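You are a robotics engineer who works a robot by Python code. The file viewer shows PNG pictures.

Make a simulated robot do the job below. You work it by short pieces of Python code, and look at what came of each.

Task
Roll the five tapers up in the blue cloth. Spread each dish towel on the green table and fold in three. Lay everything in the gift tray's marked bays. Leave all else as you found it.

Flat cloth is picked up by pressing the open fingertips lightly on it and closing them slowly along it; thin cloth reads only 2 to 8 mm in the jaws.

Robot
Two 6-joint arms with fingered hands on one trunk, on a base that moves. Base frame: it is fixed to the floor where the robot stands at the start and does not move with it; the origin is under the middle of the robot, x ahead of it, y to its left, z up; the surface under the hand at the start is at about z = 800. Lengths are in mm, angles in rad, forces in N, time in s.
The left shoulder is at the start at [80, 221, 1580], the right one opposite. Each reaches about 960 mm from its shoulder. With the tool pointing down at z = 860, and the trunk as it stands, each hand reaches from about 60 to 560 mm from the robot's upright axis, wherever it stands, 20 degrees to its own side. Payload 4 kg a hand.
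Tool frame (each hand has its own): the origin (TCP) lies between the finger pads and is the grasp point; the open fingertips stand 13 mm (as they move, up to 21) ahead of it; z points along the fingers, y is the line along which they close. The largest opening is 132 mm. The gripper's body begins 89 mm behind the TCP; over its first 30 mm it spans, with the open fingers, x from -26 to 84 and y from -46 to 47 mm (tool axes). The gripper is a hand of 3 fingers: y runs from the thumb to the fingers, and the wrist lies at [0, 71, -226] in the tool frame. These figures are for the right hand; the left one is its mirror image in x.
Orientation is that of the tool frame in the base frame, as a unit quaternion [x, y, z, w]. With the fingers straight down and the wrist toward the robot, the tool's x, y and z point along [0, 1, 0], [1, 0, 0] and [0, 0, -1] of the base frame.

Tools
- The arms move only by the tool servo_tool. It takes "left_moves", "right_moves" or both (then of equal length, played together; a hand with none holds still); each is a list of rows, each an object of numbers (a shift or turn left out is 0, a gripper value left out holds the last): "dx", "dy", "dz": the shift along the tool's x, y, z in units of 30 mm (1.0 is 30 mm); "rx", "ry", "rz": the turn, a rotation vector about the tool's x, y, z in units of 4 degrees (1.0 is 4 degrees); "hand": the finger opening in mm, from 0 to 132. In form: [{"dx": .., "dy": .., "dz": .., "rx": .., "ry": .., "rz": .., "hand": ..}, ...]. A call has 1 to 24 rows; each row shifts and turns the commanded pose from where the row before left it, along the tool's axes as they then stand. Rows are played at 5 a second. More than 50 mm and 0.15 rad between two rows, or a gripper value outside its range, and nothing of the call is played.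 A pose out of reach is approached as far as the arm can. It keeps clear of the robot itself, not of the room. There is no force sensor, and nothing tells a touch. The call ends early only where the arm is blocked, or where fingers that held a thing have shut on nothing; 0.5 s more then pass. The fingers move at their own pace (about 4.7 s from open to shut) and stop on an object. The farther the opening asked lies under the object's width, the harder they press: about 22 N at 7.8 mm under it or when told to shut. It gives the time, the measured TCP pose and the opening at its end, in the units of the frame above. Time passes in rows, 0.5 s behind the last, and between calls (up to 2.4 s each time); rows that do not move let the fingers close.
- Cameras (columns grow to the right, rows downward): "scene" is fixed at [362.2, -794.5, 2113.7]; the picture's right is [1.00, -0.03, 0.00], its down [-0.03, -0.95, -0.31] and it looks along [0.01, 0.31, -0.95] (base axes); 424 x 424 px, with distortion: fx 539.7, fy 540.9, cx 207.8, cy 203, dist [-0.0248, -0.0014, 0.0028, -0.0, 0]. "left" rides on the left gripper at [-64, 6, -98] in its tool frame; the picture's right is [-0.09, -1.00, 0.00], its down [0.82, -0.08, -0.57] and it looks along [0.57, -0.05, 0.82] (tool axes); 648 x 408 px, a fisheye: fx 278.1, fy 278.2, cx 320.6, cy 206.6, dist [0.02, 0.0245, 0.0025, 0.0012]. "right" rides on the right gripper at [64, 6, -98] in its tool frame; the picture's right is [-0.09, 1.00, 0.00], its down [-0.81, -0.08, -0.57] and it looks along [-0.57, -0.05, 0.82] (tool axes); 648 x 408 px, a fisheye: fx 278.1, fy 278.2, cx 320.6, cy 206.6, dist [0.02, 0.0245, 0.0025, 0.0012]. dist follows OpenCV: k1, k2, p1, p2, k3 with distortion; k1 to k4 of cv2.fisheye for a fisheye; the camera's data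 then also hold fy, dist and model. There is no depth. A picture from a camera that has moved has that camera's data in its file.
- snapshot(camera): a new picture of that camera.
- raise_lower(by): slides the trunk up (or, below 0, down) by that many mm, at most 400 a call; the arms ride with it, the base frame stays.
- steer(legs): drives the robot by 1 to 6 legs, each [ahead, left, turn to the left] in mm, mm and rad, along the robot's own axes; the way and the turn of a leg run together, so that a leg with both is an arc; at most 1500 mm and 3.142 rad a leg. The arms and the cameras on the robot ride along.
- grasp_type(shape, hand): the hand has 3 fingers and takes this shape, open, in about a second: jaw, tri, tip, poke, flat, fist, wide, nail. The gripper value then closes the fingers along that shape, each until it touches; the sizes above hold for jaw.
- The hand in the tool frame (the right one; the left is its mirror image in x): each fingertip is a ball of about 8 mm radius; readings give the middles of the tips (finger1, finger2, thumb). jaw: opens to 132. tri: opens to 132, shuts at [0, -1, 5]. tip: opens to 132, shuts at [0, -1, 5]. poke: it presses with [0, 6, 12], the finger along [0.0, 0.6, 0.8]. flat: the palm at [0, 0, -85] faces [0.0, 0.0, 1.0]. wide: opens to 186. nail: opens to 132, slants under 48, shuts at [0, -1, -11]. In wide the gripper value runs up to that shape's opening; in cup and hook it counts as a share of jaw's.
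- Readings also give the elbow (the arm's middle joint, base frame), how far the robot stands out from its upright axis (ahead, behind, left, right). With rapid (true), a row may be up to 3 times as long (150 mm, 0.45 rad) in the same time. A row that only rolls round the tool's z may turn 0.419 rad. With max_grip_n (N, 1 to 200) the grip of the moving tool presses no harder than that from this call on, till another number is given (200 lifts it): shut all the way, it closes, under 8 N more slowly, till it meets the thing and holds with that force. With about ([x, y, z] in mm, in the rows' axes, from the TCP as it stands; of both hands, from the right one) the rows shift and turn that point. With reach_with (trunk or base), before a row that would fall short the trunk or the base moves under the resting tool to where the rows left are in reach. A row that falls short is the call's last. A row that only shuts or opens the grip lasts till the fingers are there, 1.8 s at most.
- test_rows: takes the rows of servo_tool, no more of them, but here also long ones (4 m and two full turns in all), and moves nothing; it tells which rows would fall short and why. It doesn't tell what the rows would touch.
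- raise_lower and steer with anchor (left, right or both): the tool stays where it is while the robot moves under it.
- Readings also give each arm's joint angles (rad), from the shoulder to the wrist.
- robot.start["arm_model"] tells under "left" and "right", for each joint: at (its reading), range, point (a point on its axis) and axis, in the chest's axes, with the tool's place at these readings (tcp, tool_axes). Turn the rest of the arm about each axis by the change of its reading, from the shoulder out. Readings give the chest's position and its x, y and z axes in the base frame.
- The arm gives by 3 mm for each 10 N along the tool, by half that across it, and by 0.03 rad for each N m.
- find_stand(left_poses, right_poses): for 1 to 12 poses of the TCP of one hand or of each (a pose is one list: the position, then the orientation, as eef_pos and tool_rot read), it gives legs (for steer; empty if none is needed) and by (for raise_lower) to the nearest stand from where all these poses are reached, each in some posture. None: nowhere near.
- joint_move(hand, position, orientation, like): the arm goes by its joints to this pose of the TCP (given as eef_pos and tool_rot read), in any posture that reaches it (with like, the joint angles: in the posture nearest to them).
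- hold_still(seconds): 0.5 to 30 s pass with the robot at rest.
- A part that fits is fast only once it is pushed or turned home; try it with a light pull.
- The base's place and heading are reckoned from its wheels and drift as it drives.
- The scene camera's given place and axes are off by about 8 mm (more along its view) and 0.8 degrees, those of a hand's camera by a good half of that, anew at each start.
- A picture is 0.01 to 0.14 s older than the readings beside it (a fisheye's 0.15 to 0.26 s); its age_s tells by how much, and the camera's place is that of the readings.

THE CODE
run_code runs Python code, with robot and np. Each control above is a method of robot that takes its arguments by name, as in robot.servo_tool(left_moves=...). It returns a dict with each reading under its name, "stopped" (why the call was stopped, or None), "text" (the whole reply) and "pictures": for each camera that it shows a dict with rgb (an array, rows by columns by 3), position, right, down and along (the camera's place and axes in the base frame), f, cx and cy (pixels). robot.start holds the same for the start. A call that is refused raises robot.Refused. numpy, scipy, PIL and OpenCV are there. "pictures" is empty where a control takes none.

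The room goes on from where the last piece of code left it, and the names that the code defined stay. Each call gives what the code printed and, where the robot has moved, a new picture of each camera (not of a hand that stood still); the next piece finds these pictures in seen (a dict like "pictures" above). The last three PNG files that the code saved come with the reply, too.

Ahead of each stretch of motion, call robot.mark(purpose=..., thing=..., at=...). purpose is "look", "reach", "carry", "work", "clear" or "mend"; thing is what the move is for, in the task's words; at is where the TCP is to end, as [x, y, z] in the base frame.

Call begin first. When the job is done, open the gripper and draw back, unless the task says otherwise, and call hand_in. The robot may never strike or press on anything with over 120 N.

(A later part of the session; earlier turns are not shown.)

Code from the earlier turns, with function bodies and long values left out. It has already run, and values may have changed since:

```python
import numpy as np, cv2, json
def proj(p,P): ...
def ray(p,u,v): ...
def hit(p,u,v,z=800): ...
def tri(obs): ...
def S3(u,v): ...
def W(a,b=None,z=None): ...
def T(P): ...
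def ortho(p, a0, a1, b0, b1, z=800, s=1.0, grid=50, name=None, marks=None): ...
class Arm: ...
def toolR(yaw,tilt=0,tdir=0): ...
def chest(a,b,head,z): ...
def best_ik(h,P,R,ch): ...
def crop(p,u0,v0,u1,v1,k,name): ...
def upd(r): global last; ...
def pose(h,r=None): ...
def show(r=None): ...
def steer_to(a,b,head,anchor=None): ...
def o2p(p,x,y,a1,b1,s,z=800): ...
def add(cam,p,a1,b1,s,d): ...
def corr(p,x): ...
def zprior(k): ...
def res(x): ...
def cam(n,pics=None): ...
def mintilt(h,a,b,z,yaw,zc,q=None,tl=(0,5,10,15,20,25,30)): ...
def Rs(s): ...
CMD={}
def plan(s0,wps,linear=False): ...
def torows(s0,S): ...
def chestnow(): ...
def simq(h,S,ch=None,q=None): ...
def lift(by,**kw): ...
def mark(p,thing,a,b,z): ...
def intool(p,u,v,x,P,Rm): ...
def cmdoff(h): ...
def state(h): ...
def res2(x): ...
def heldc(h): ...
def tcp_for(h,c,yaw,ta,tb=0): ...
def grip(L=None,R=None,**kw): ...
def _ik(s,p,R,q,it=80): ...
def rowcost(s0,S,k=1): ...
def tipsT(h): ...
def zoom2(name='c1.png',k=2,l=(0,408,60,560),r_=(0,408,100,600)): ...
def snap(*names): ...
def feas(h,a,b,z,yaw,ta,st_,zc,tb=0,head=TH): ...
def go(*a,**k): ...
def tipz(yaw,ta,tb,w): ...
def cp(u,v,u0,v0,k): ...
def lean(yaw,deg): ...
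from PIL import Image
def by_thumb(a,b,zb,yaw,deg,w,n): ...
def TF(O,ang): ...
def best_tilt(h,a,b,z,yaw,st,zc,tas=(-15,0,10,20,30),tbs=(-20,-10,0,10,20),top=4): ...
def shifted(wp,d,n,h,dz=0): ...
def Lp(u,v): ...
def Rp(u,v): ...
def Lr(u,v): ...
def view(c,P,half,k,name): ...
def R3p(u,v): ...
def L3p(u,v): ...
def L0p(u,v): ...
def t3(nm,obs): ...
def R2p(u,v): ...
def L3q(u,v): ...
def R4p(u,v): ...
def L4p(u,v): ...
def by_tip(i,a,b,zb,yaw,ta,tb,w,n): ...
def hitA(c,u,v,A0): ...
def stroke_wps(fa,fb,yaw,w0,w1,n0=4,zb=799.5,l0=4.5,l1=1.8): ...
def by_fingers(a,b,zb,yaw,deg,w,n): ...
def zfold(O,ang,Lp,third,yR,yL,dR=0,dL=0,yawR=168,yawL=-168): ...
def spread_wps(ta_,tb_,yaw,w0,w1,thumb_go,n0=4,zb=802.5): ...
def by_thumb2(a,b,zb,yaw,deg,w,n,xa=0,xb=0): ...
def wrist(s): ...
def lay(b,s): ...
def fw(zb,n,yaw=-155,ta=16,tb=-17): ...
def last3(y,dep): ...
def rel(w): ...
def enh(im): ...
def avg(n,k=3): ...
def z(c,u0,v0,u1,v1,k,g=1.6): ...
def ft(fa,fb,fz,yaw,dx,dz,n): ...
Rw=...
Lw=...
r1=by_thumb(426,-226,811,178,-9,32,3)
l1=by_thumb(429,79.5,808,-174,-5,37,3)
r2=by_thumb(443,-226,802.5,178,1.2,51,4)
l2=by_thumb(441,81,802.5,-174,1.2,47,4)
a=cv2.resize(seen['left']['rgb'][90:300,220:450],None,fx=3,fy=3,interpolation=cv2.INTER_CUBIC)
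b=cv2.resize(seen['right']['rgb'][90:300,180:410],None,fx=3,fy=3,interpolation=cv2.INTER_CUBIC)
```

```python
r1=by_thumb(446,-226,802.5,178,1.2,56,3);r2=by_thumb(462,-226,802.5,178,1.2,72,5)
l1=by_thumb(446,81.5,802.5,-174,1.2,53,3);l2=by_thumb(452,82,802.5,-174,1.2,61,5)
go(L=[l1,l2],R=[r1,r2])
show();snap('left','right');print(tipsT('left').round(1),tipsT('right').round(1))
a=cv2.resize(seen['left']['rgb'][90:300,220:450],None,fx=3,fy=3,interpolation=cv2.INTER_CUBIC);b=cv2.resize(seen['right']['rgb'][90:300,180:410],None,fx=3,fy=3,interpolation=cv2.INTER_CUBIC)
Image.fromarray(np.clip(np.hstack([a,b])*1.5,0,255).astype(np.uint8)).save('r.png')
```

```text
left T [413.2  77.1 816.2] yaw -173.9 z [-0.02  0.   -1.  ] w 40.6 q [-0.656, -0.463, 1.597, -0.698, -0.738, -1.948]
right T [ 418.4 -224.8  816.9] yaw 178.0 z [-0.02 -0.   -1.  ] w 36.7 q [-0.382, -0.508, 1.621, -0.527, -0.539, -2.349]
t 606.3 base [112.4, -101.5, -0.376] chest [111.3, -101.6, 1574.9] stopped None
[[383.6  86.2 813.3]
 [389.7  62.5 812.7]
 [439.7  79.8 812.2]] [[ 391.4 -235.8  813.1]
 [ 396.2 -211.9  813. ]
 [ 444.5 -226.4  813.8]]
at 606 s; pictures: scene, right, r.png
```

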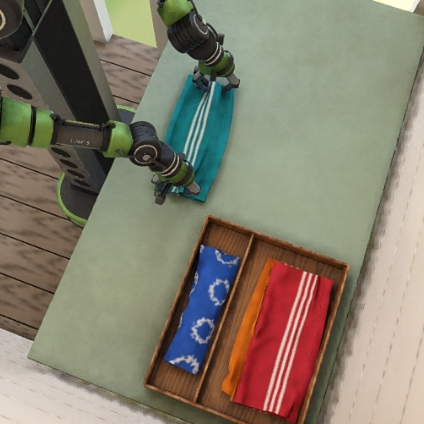

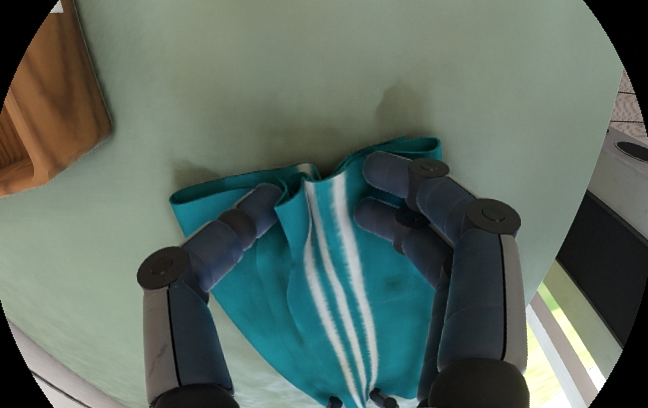

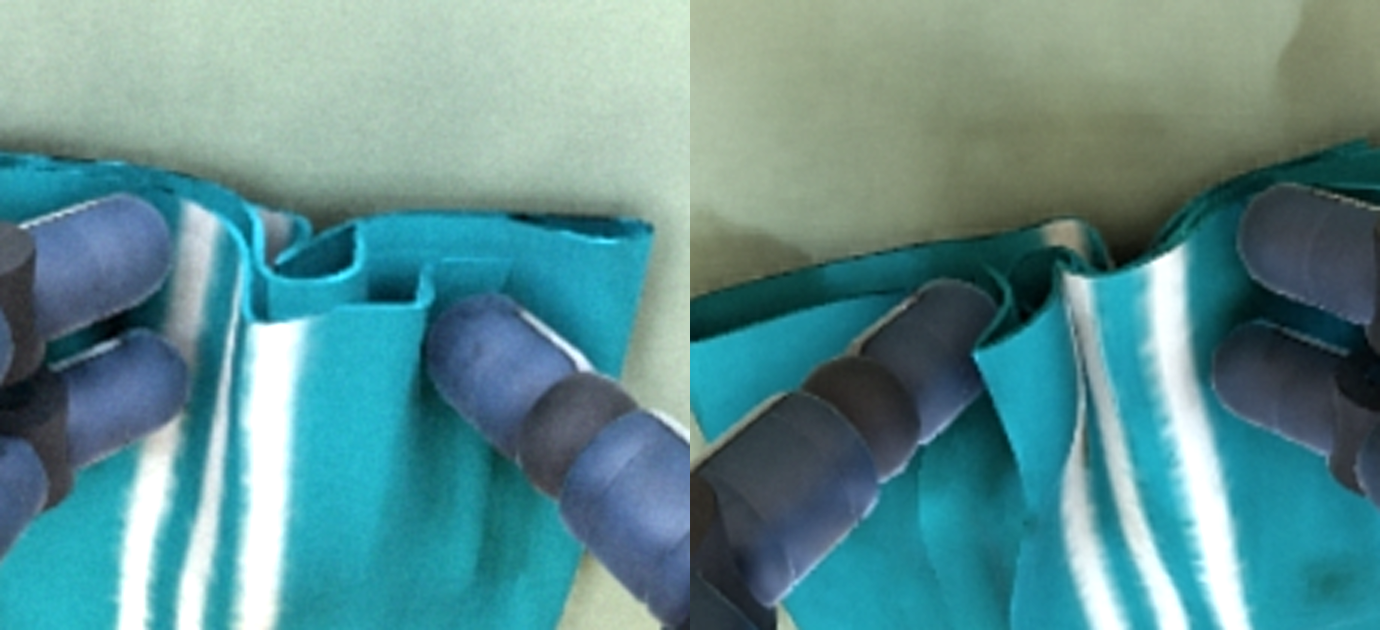

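```python
mark('mend','teal dish towel (smooth the fold)',420,-224,816)
go(L=[dict(n=9,h=88,z=816)],R=[dict(n=9,h=98,a=421,z=816)])
show();snap();print(tipsT('left').round(1),tipsT('right').round(1))
a=cv2.resize(seen['left']['rgb'][80:300,100:500],None,fx=3,fy=3,interpolation=cv2.INTER_CUBIC);b=cv2.resize(seen['right']['rgb'][80:300,130:530],None,fx=3,fy=3,interpolation=cv2.INTER_CUBIC)
Image.fromarray(np.clip(np.vstack([a,b])*1.5,0,255).astype(np.uint8)).save('r.png')
```

```text
left T [413.2  77.4 817.2] yaw -173.9 z [-0.02 -0.   -1.  ] w 58.0 q [-0.654, -0.464, 1.6, -0.696, -0.74, -1.951]
right T [ 420.4 -225.2  816.9] yaw 178.0 z [-0.02 -0.   -1.  ] w 58.0 q [-0.374, -0.504, 1.62, -0.518, -0.536, -2.363]
t 609.0 base [112.3, -101.4, -0.376] chest [111.3, -101.5, 1574.8] stopped None
[[375.3  85.4 813.5]
 [379.1  61.6 812.4]
 [451.3  80.7 812.2]] [[ 383.2 -236.1  813.1]
 [ 382.8 -212.3  811.8]
 [ 457.3 -226.   812.5]]
at 609 s; pictures: scene, right, left, r.png
```

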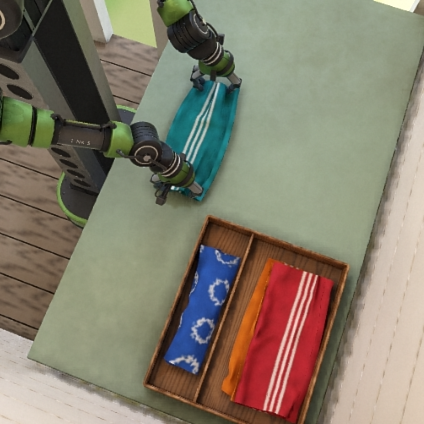

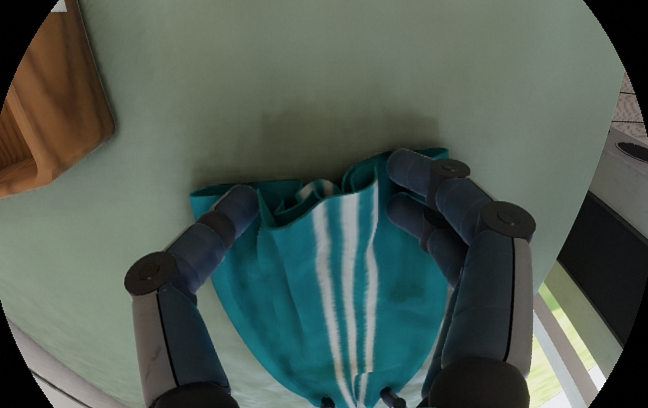

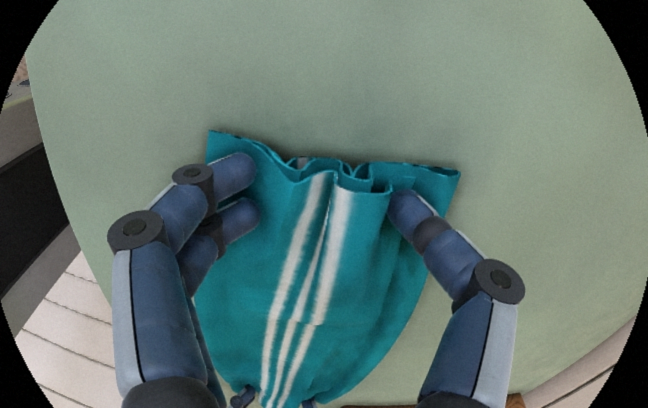

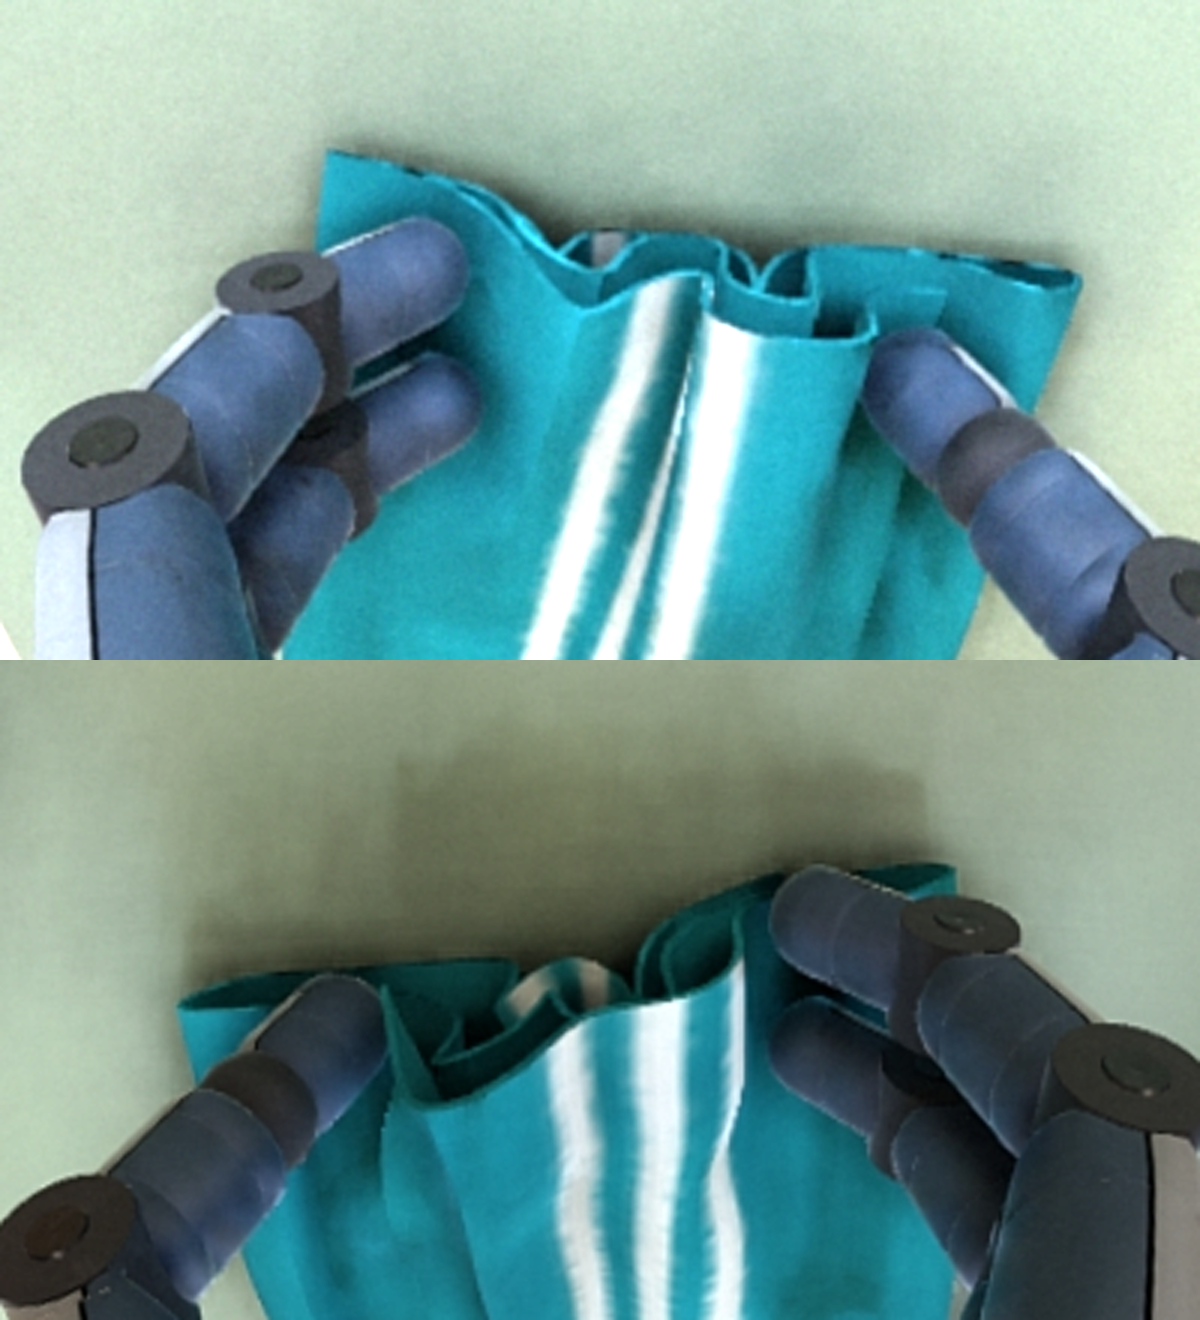

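```python
mark('clear','teal dish towel',420,-224,880)
go(L=[dict(n=2,z=835,h=88),dict(n=3,z=880,h=70)],R=[dict(n=2,z=835,h=98),dict(n=3,z=880,h=70)])
show();snap();print(tipsT('left').round(1),tipsT('right').round(1))
Image.fromarray(seen['right']['rgb']).resize((1296,816),Image.LANCZOS).save('r.png')
Image.fromarray(seen['left']['rgb']).resize((1296,816),Image.LANCZOS).save('l.png')
ortho(cam('scene'),250,550,-300,160,z=808,s=2.6,name='s.png');
```

```text
left T [413.5  77.2 879.1] yaw -173.9 z [-0.02 -0.   -1.  ] w 69.2 q [-0.653, -0.536, 1.84, -0.597, -0.873, -2.093]
right T [ 420.4 -225.5  880.2] yaw 178.0 z [-0.02 -0.   -1.  ] w 68.9 q [-0.372, -0.583, 1.864, -0.412, -0.686, -2.496]
t 610.5 base [112.3, -101.4, -0.376] chest [111.2, -101.4, 1574.8] stopped None
[[370.2  84.6 874.6]
 [372.3  60.3 875. ]
 [455.7  81.5 874. ]] [[ 377.  -236.3  876.2]
 [ 378.  -211.8  876.7]
 [ 464.3 -227.9  874.6]]
at 611 s; pictures: scene, right, left, r.png, l.png, s.png
```

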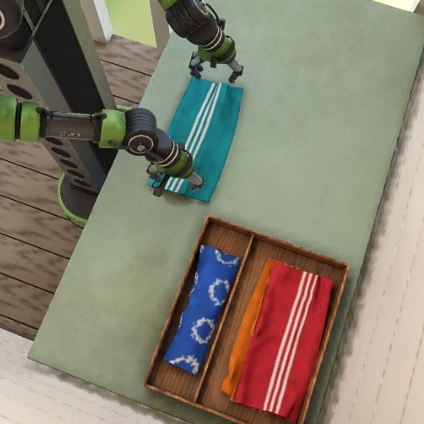

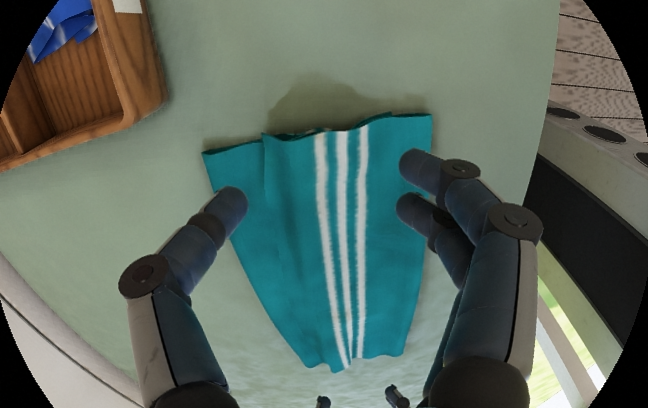

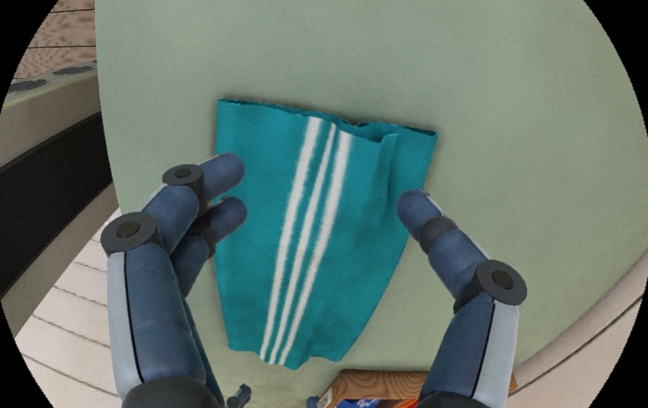

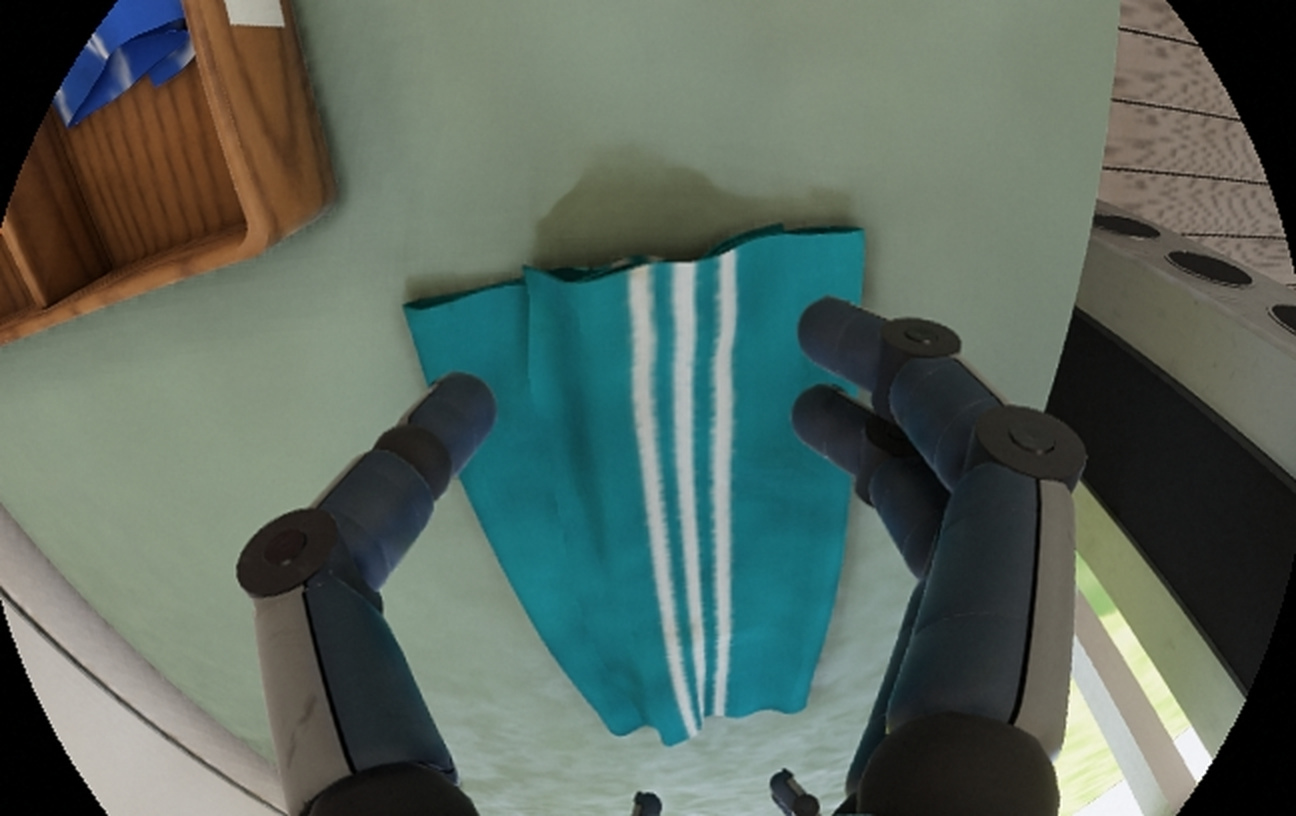

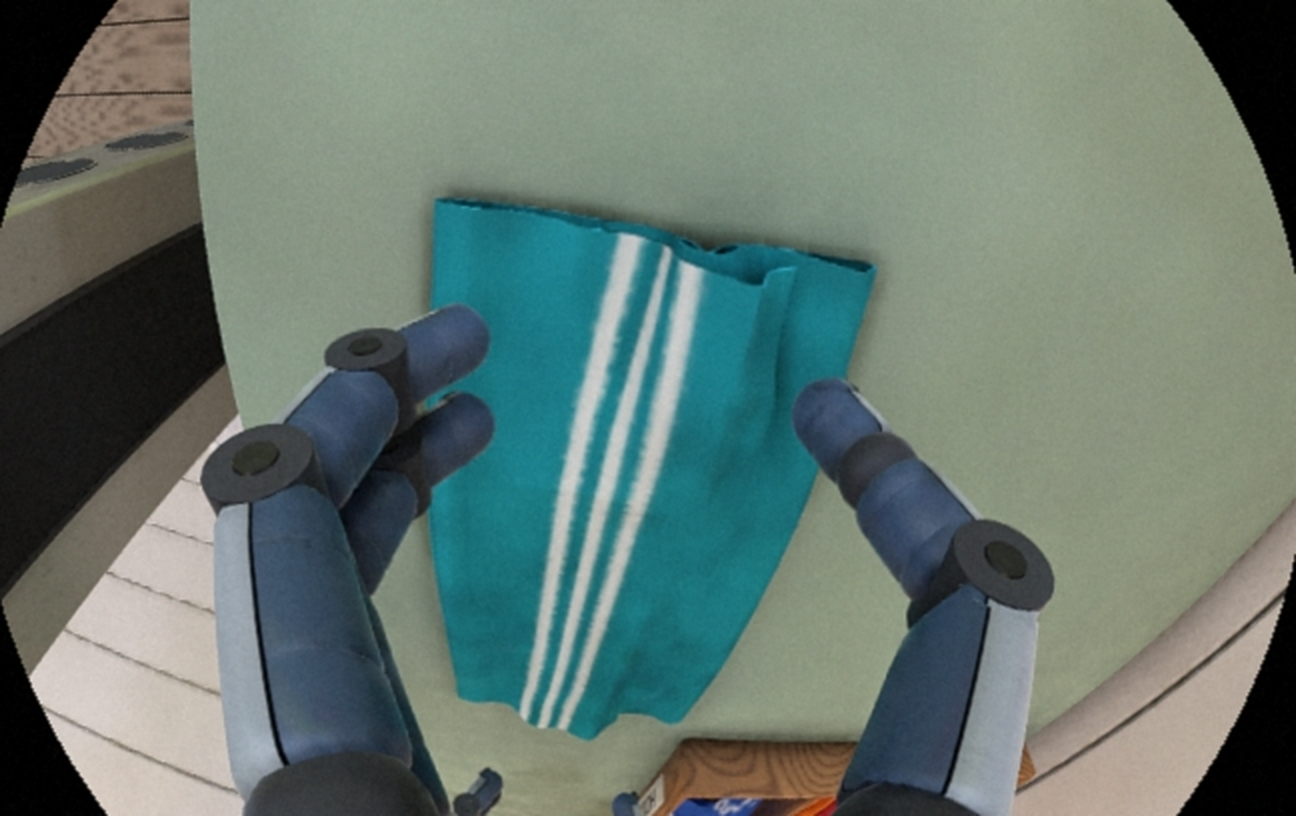

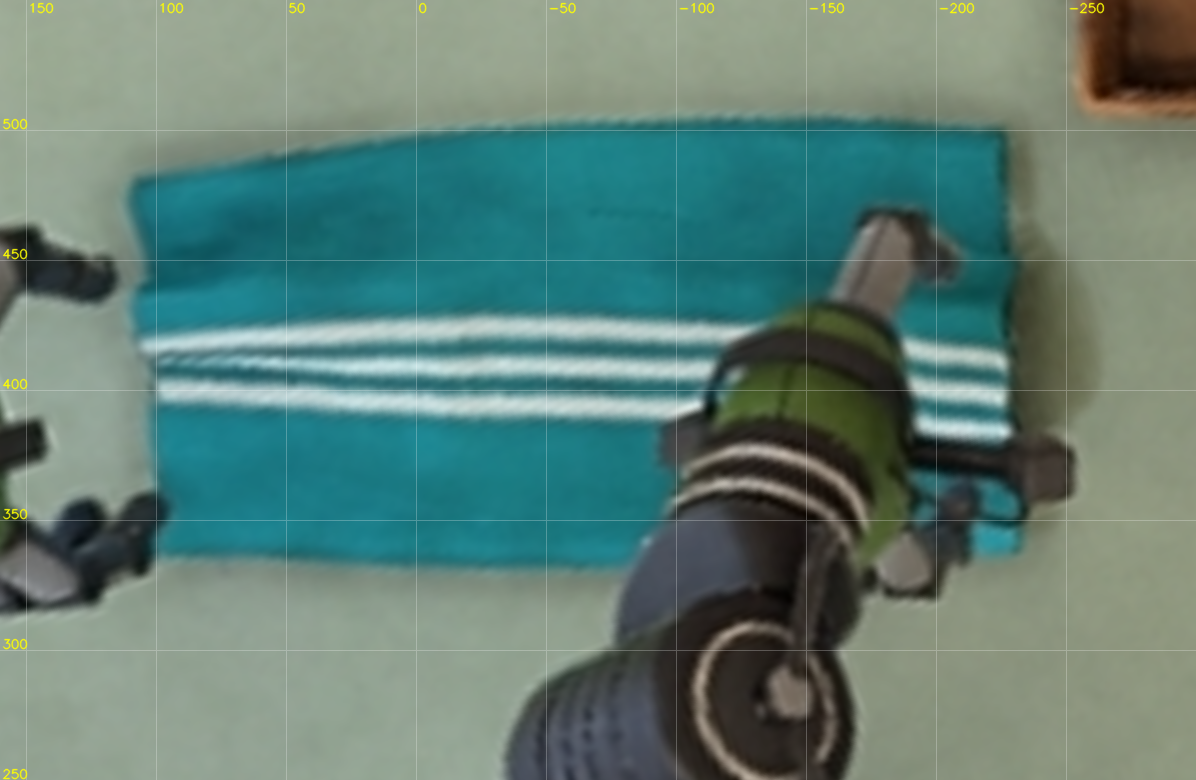

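```python
cr,cl,cs=avg('right'),avg('left'),avg('scene',4)
a=ortho(cl,320,520,-20,120,z=806,s=4.5,grid=20);b=ortho(cr,320,520,-260,-120,z=806,s=4.5,grid=20)
Image.fromarray(np.clip(np.hstack([a,b])*1.5,0,255).astype(np.uint8)).save('s.png')
Image.fromarray(np.vstack([z(cr,195,100,445,175,5),z(cl,205,90,455,165,5)])).save('r.png')
Image.fromarray(np.vstack([z(cl,215,330,355,385,8),z(cr,290,330,430,385,8)])).save('l.png')
```

```text
at 611 s; pictures: s.png, r.png, l.png
```

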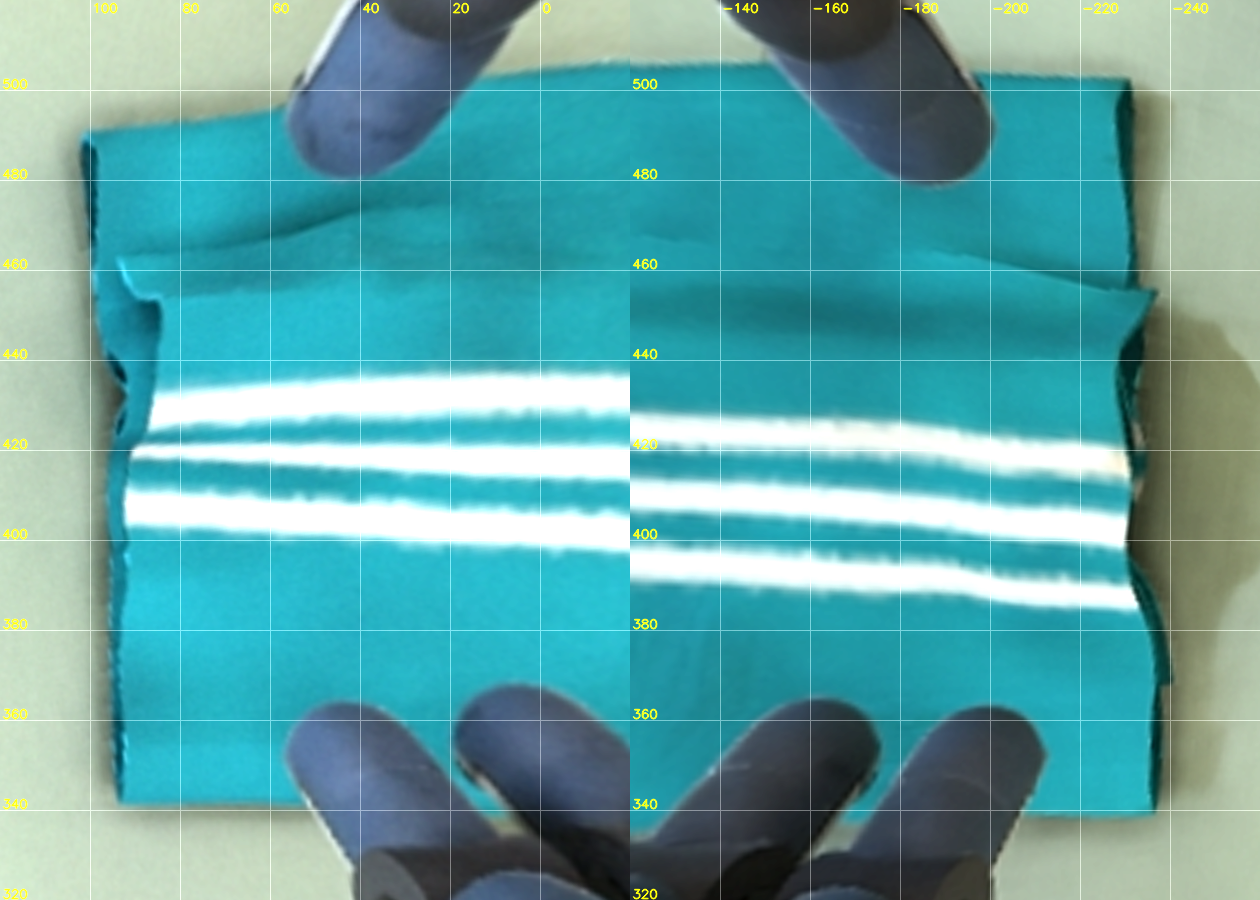

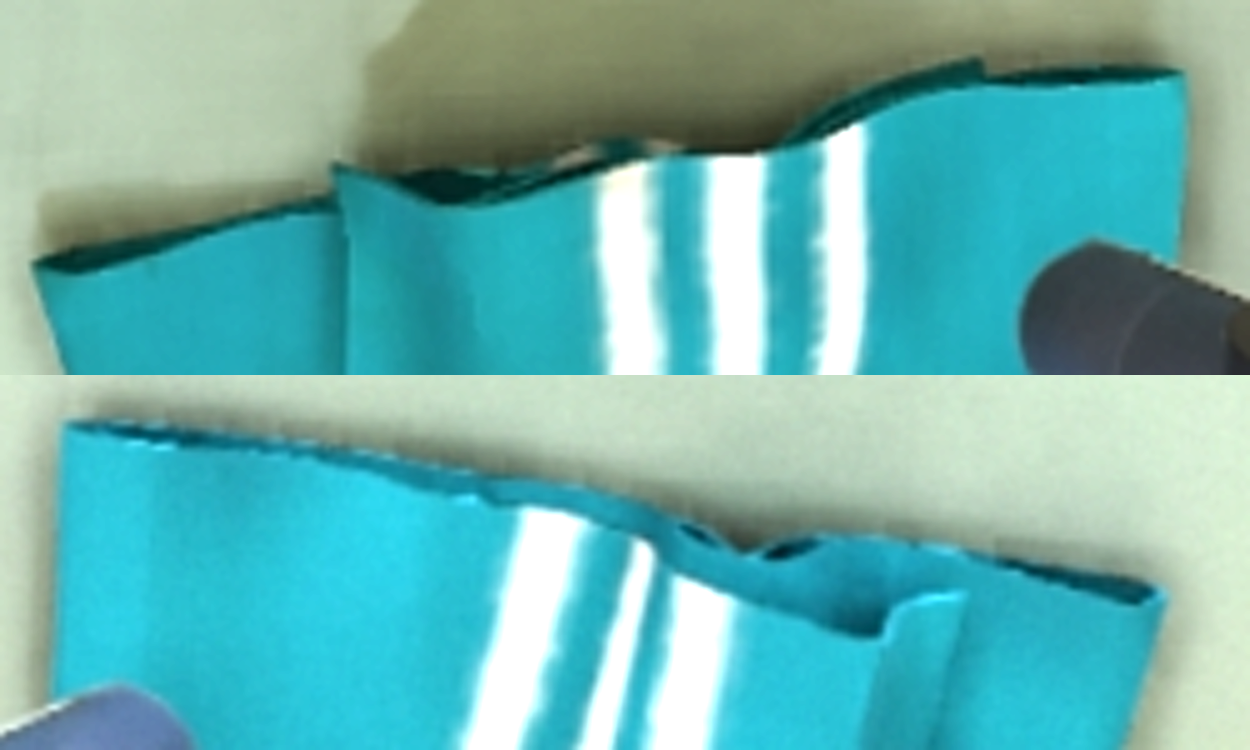

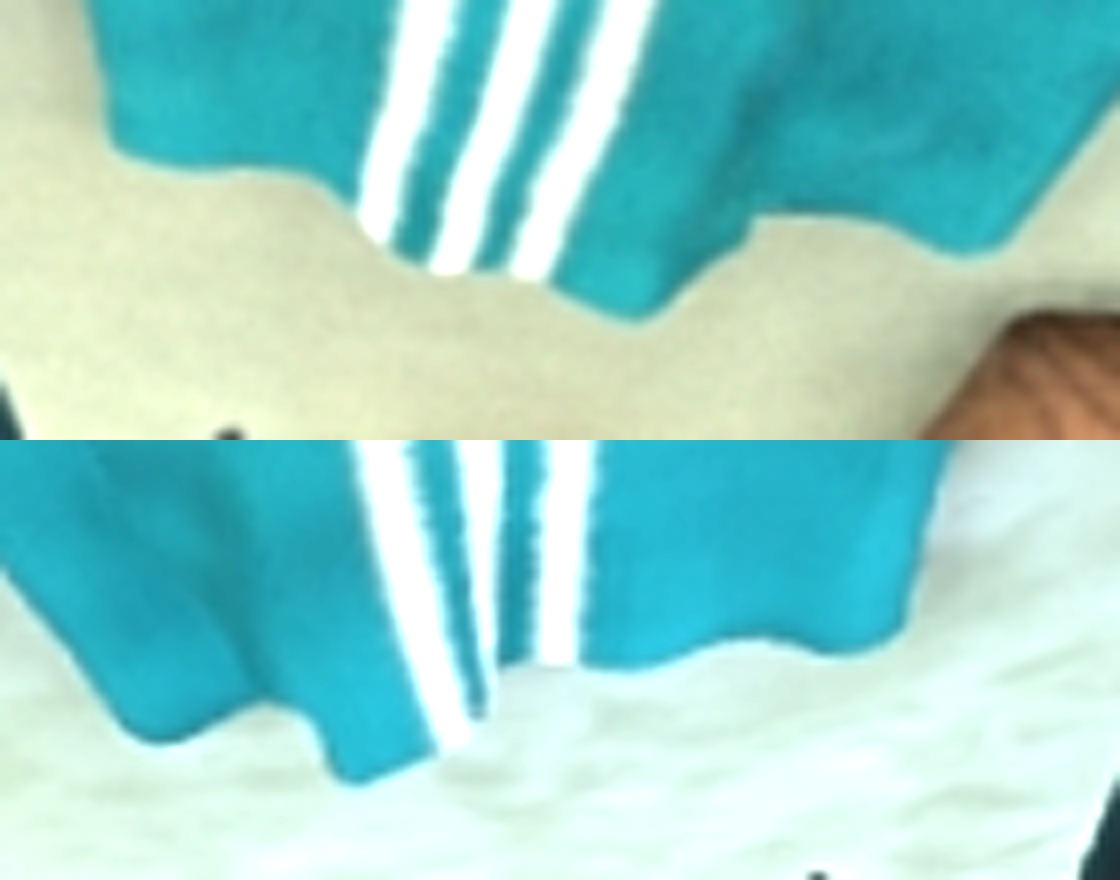

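```python
def stretch(ta_,tb_,yaw,w0,dw,n0,wend,zb=802.5):
    a=by_thumb(ta_,tb_,832,yaw,0,w0,n0);b=by_thumb(ta_,tb_,zb,yaw,.2,w0,3)
    c=dict(b,n=4,h=w0+dw+10);d=dict(b,n=2,z=b['z']+22,h=w0+dw+10);e=dict(b,n=3,z=b['z']+45,h=wend)
    return [a,b,c,d,e]
Lw=stretch(478,76,-175,90,14,5,80);Rw=stretch(490,-214,175,96,20,5,90)
Lw[2]['h']=Lw[3]['h']=112
S=go(L=Lw,R=Rw,dry=True)
mark('mend','teal dish towel (smooth the fold)',Rw[1]['a'],Rw[1]['b'],Rw[1]['z'])
go(L=Lw,R=Rw)
show();print(tipsT('left').round(1),tipsT('right').round(1))
cr,cl=avg('right',2),avg('left',2)
a=ortho(cl,310,530,-20,120,z=806,s=4.5,grid=20);b=ortho(cr,310,530,-260,-120,z=806,s=4.5,grid=20)
Image.fromarray(np.clip(np.hstack([a,b])*1.5,0,255).astype(np.uint8)).save('s.png')
Image.fromarray(cr['rgb']).resize((1296,816),Image.LANCZOS).save('r.png')
Image.fromarray(cl['rgb']).resize((1296,816),Image.LANCZOS).save('l.png')
```

```text
left n 17 ikerr 0.2 at [] qmin [-0.65 -0.52  1.57 -0.71 -0.86 -2.1 ] qmax [-0.65 -0.43  1.82 -0.6  -0.72 -1.97] dq 0.05
right n 17 ikerr 0.2 at [] qmin [-0.44 -0.56  1.58 -0.61 -0.7  -2.48] qmax [-0.37 -0.45  1.84 -0.42 -0.59 -2.19] dq 0.07
every row is in reach

left T [425.6  70.4 859.7] yaw -175.1 z [-0. -0. -1.] w 80.3 q [-0.654, -0.492, 1.752, -0.637, -0.815, -2.061]
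right T [ 434.2 -209.6  859.5] yaw 174.9 z [-0.  0. -1.] w 87.4 q [-0.456, -0.518, 1.765, -0.543, -0.7, -2.272]
t 614.9 base [112.3, -101.4, -0.376] chest [111.5, -101.6, 1574.8] stopped None
[[376.2  77.7 854.8]
 [377.6  53.9 853.3]
 [474.3  73.7 855.4]] [[ 382.2 -217.5  854.6]
 [ 383.  -192.7  855. ]
 [ 486.  -214.1  855. ]]
at 615 s; pictures: scene, right, left, s.png, r.png, l.png
```

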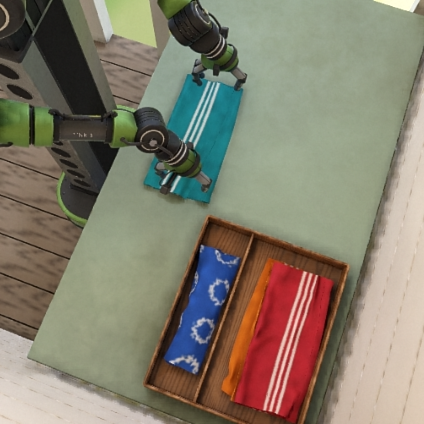

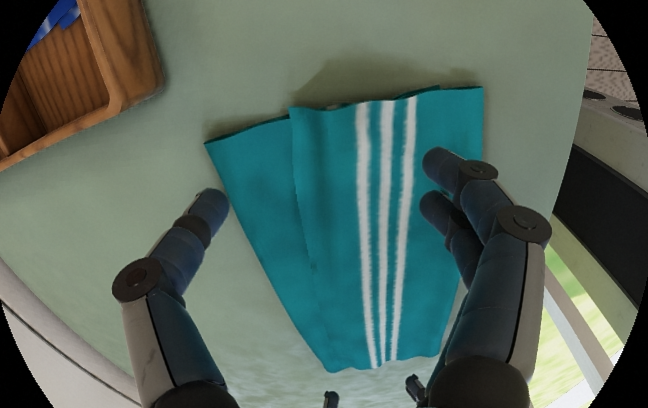

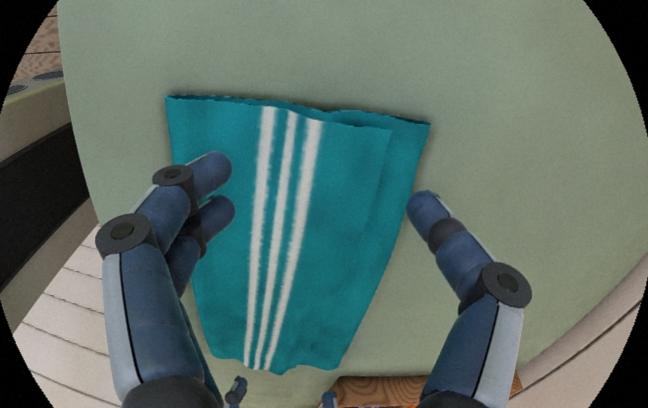

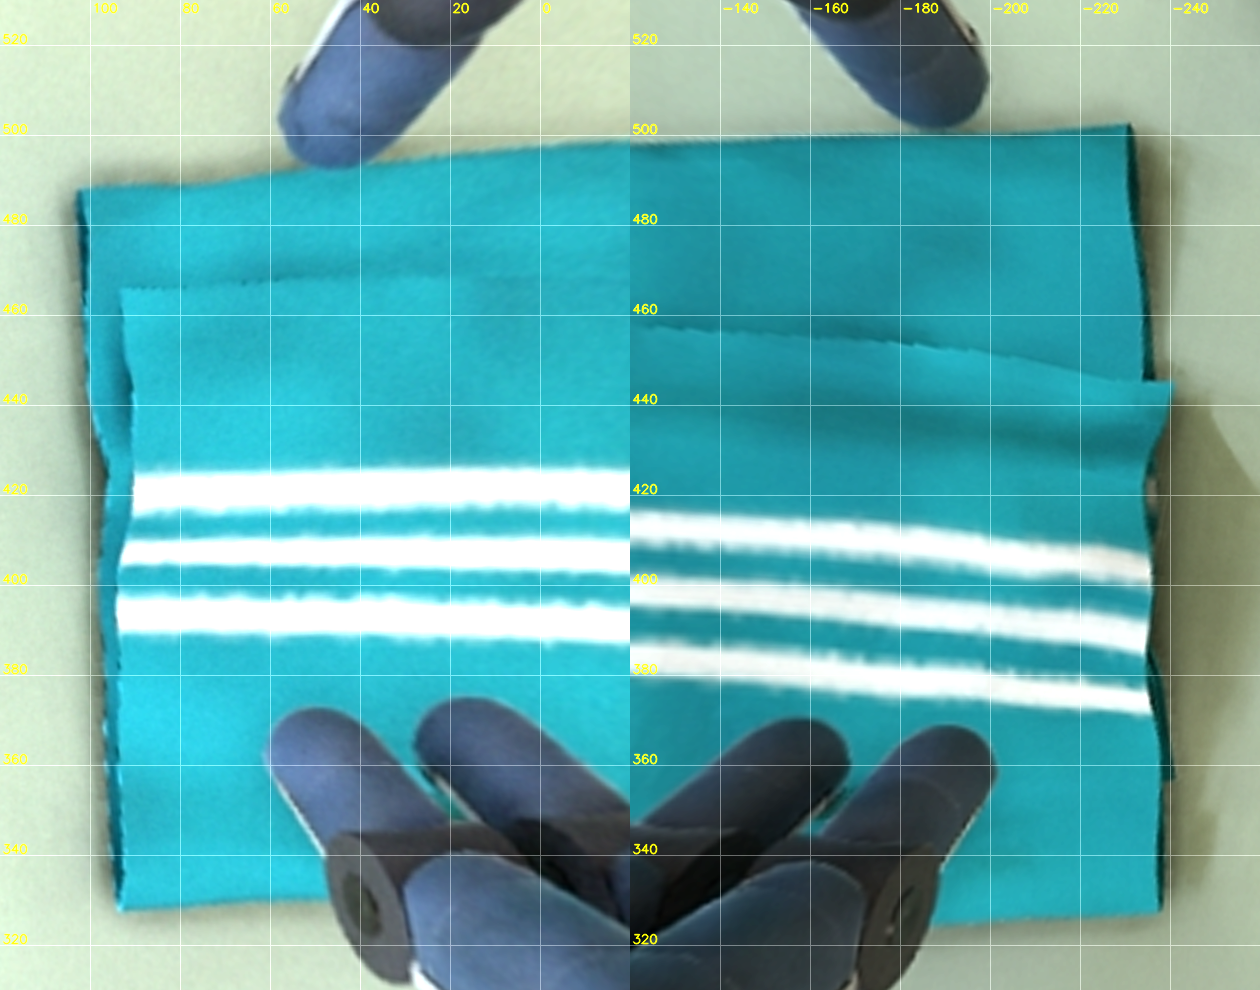

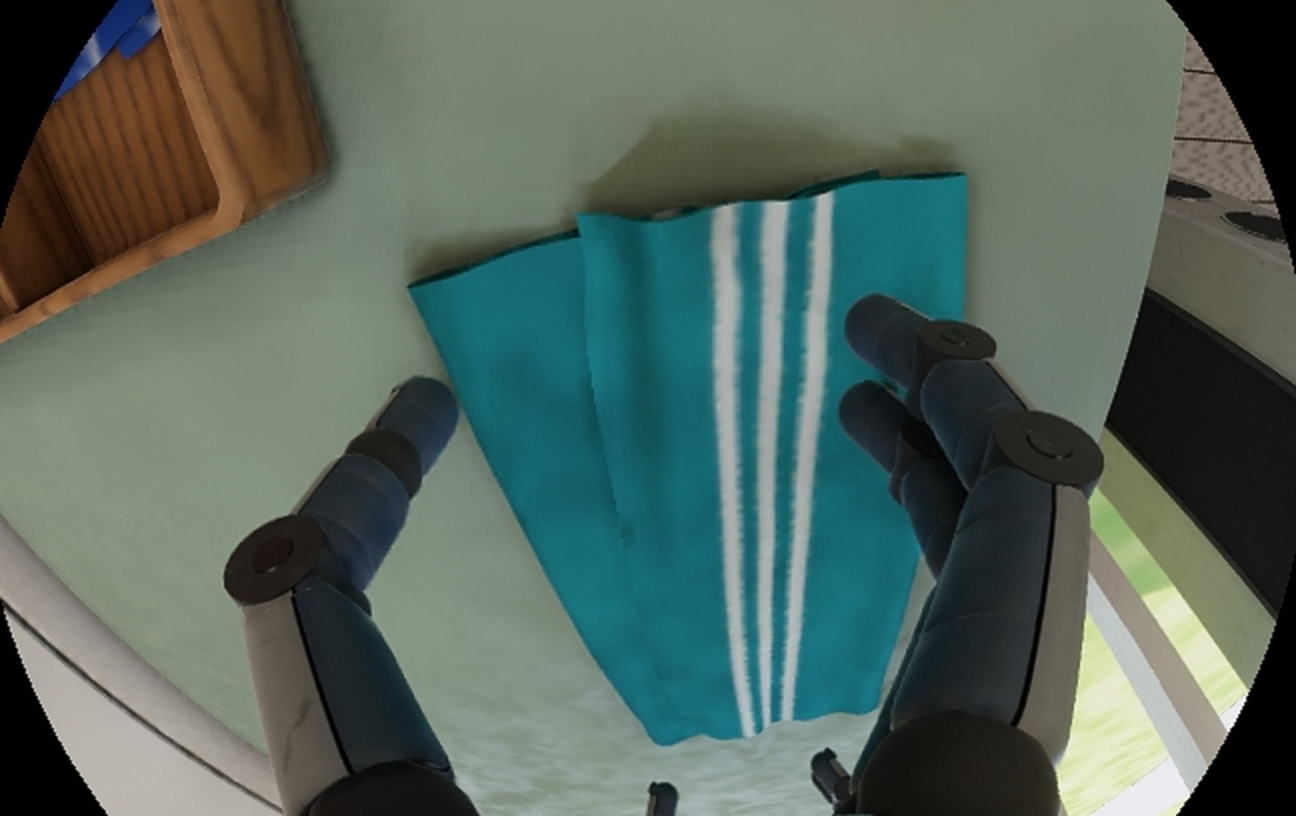

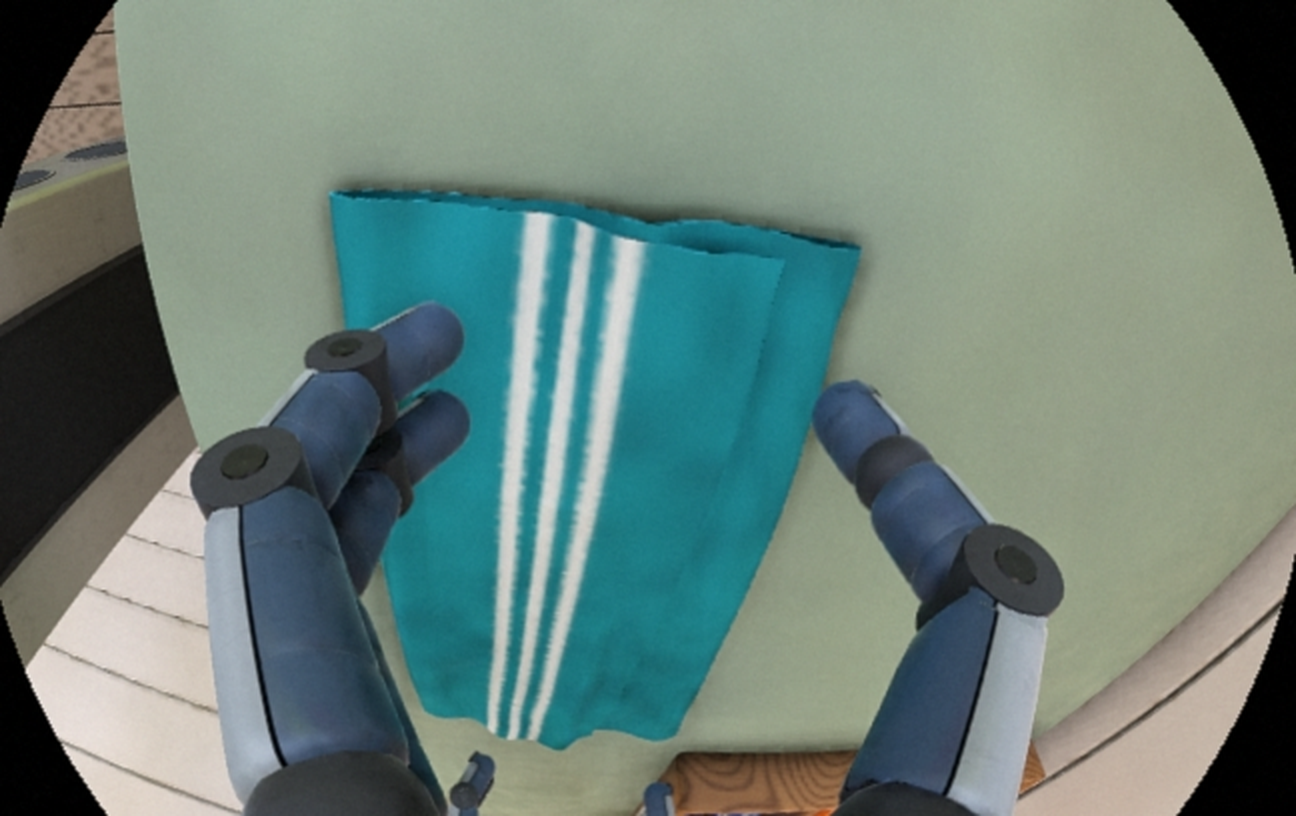

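```python
p0=by_thumb(452,-223,828,175,3.5,42,8);p=by_thumb(452,-223,805.5,175,3.5,42,3)
mark('mend','teal dish towel top hem',p['a'],p['b'],p['z'])
go(R=[p0,p,shifted(p,0,6,18,0)])
show();print(tipsT('right').round(1));snap('right','left')
Image.fromarray(z(cam('right'),170,100,480,300,4)).save('r.png')
```

```text
STOPPED stopped in row 17 (right hand): the held thing left the tool; the commanded pose is now the measured one
left T [425.5  70.5 859.4] yaw -175.1 z [-0.  0. -1.] w 80.3 q [-0.654, -0.492, 1.751, -0.637, -0.815, -2.061]
right T [ 423.9 -220.9  819. ] yaw 174.8 z [-0.06  0.01 -1.  ] w 17.9 q [-0.375, -0.478, 1.623, -0.48, -0.614, -2.354]
t 619.6 base [112.3, -101.4, -0.376] chest [111.6, -101.6, 1574.8] stopped stopped in row 17 (right hand): the held thing left the tool; the commanded pose is now the measured one
[[ 406.7 -231.5  815.1]
 [ 408.3 -206.8  815.3]
 [ 440.6 -222.8  814.1]]
at 620 s; pictures: scene, right, r.png
```

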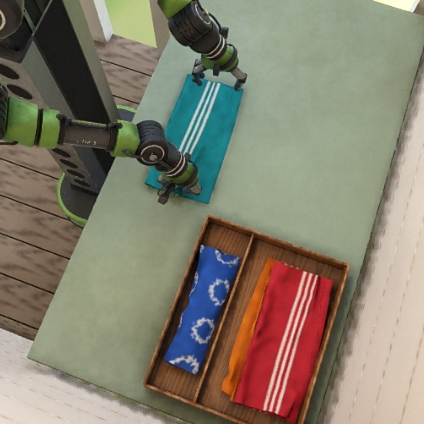

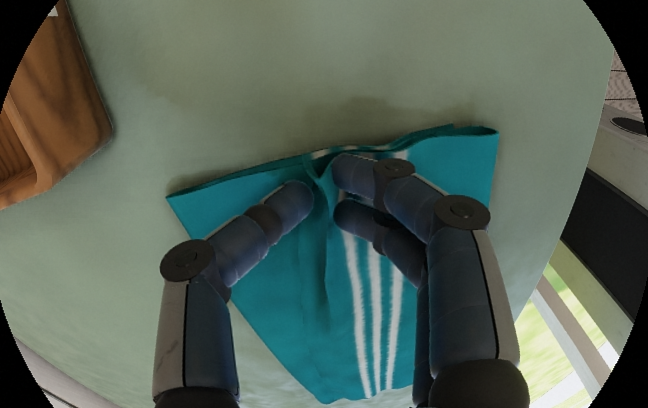

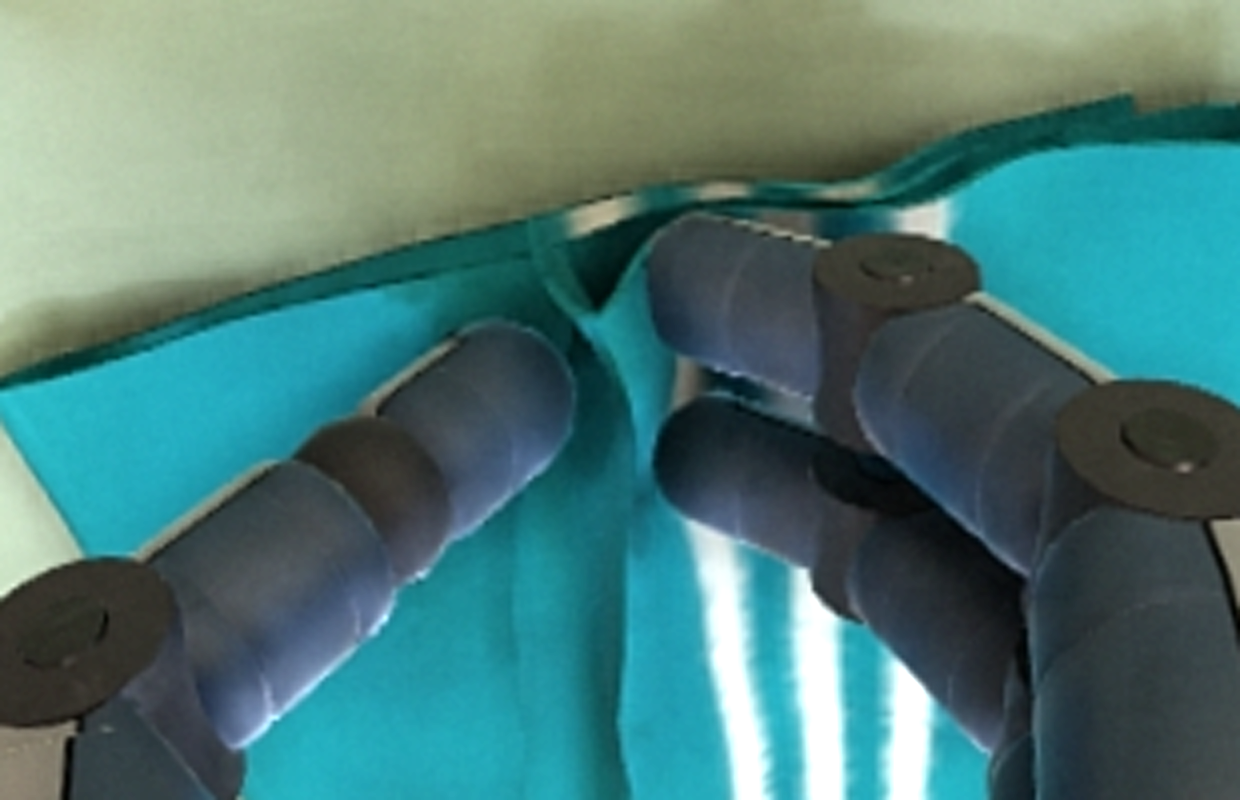

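```python
CMD.clear()
r=grip(R=0);print(r['right_gripper_width'])
mark('mend','teal dish towel top hem',472,-214,826)
go(R=[dict(n=2,a=430,z=833),dict(n=4,a=468,b=-216,z=836,ta=2,tb=0)])
show();print(tipsT('right').round(1));snap()
Image.fromarray(z(cam('right'),130,80,530,330,3.2,1.4)).save('r.png')
Image.fromarray(seen['left']['rgb']).resize((1296,816),Image.LANCZOS).save('l.png')
ortho(cam('scene'),250,550,-300,160,z=808,s=2.6,name='s.png');
```

```text
0.0
left T [425.6  70.5 859.4] yaw -175.1 z [-0. -0. -1.] w 80.3 q [-0.654, -0.492, 1.751, -0.637, -0.815, -2.061]
right T [ 468.1 -215.6  835.9] yaw 174.9 z [ 0.03  0.   -1.  ] w 0.0 q [-0.363, -0.436, 1.635, -0.55, -0.588, -2.32]
t 623.8 base [112.3, -101.4, -0.376] chest [111.8, -101.6, 1574.8] stopped None
[[ 462.1 -226.9  830. ]
 [ 463.1 -203.   830.2]
 [ 474.6 -216.1  831.4]]
at 624 s; pictures: scene, right, r.png, l.png, s.png
```

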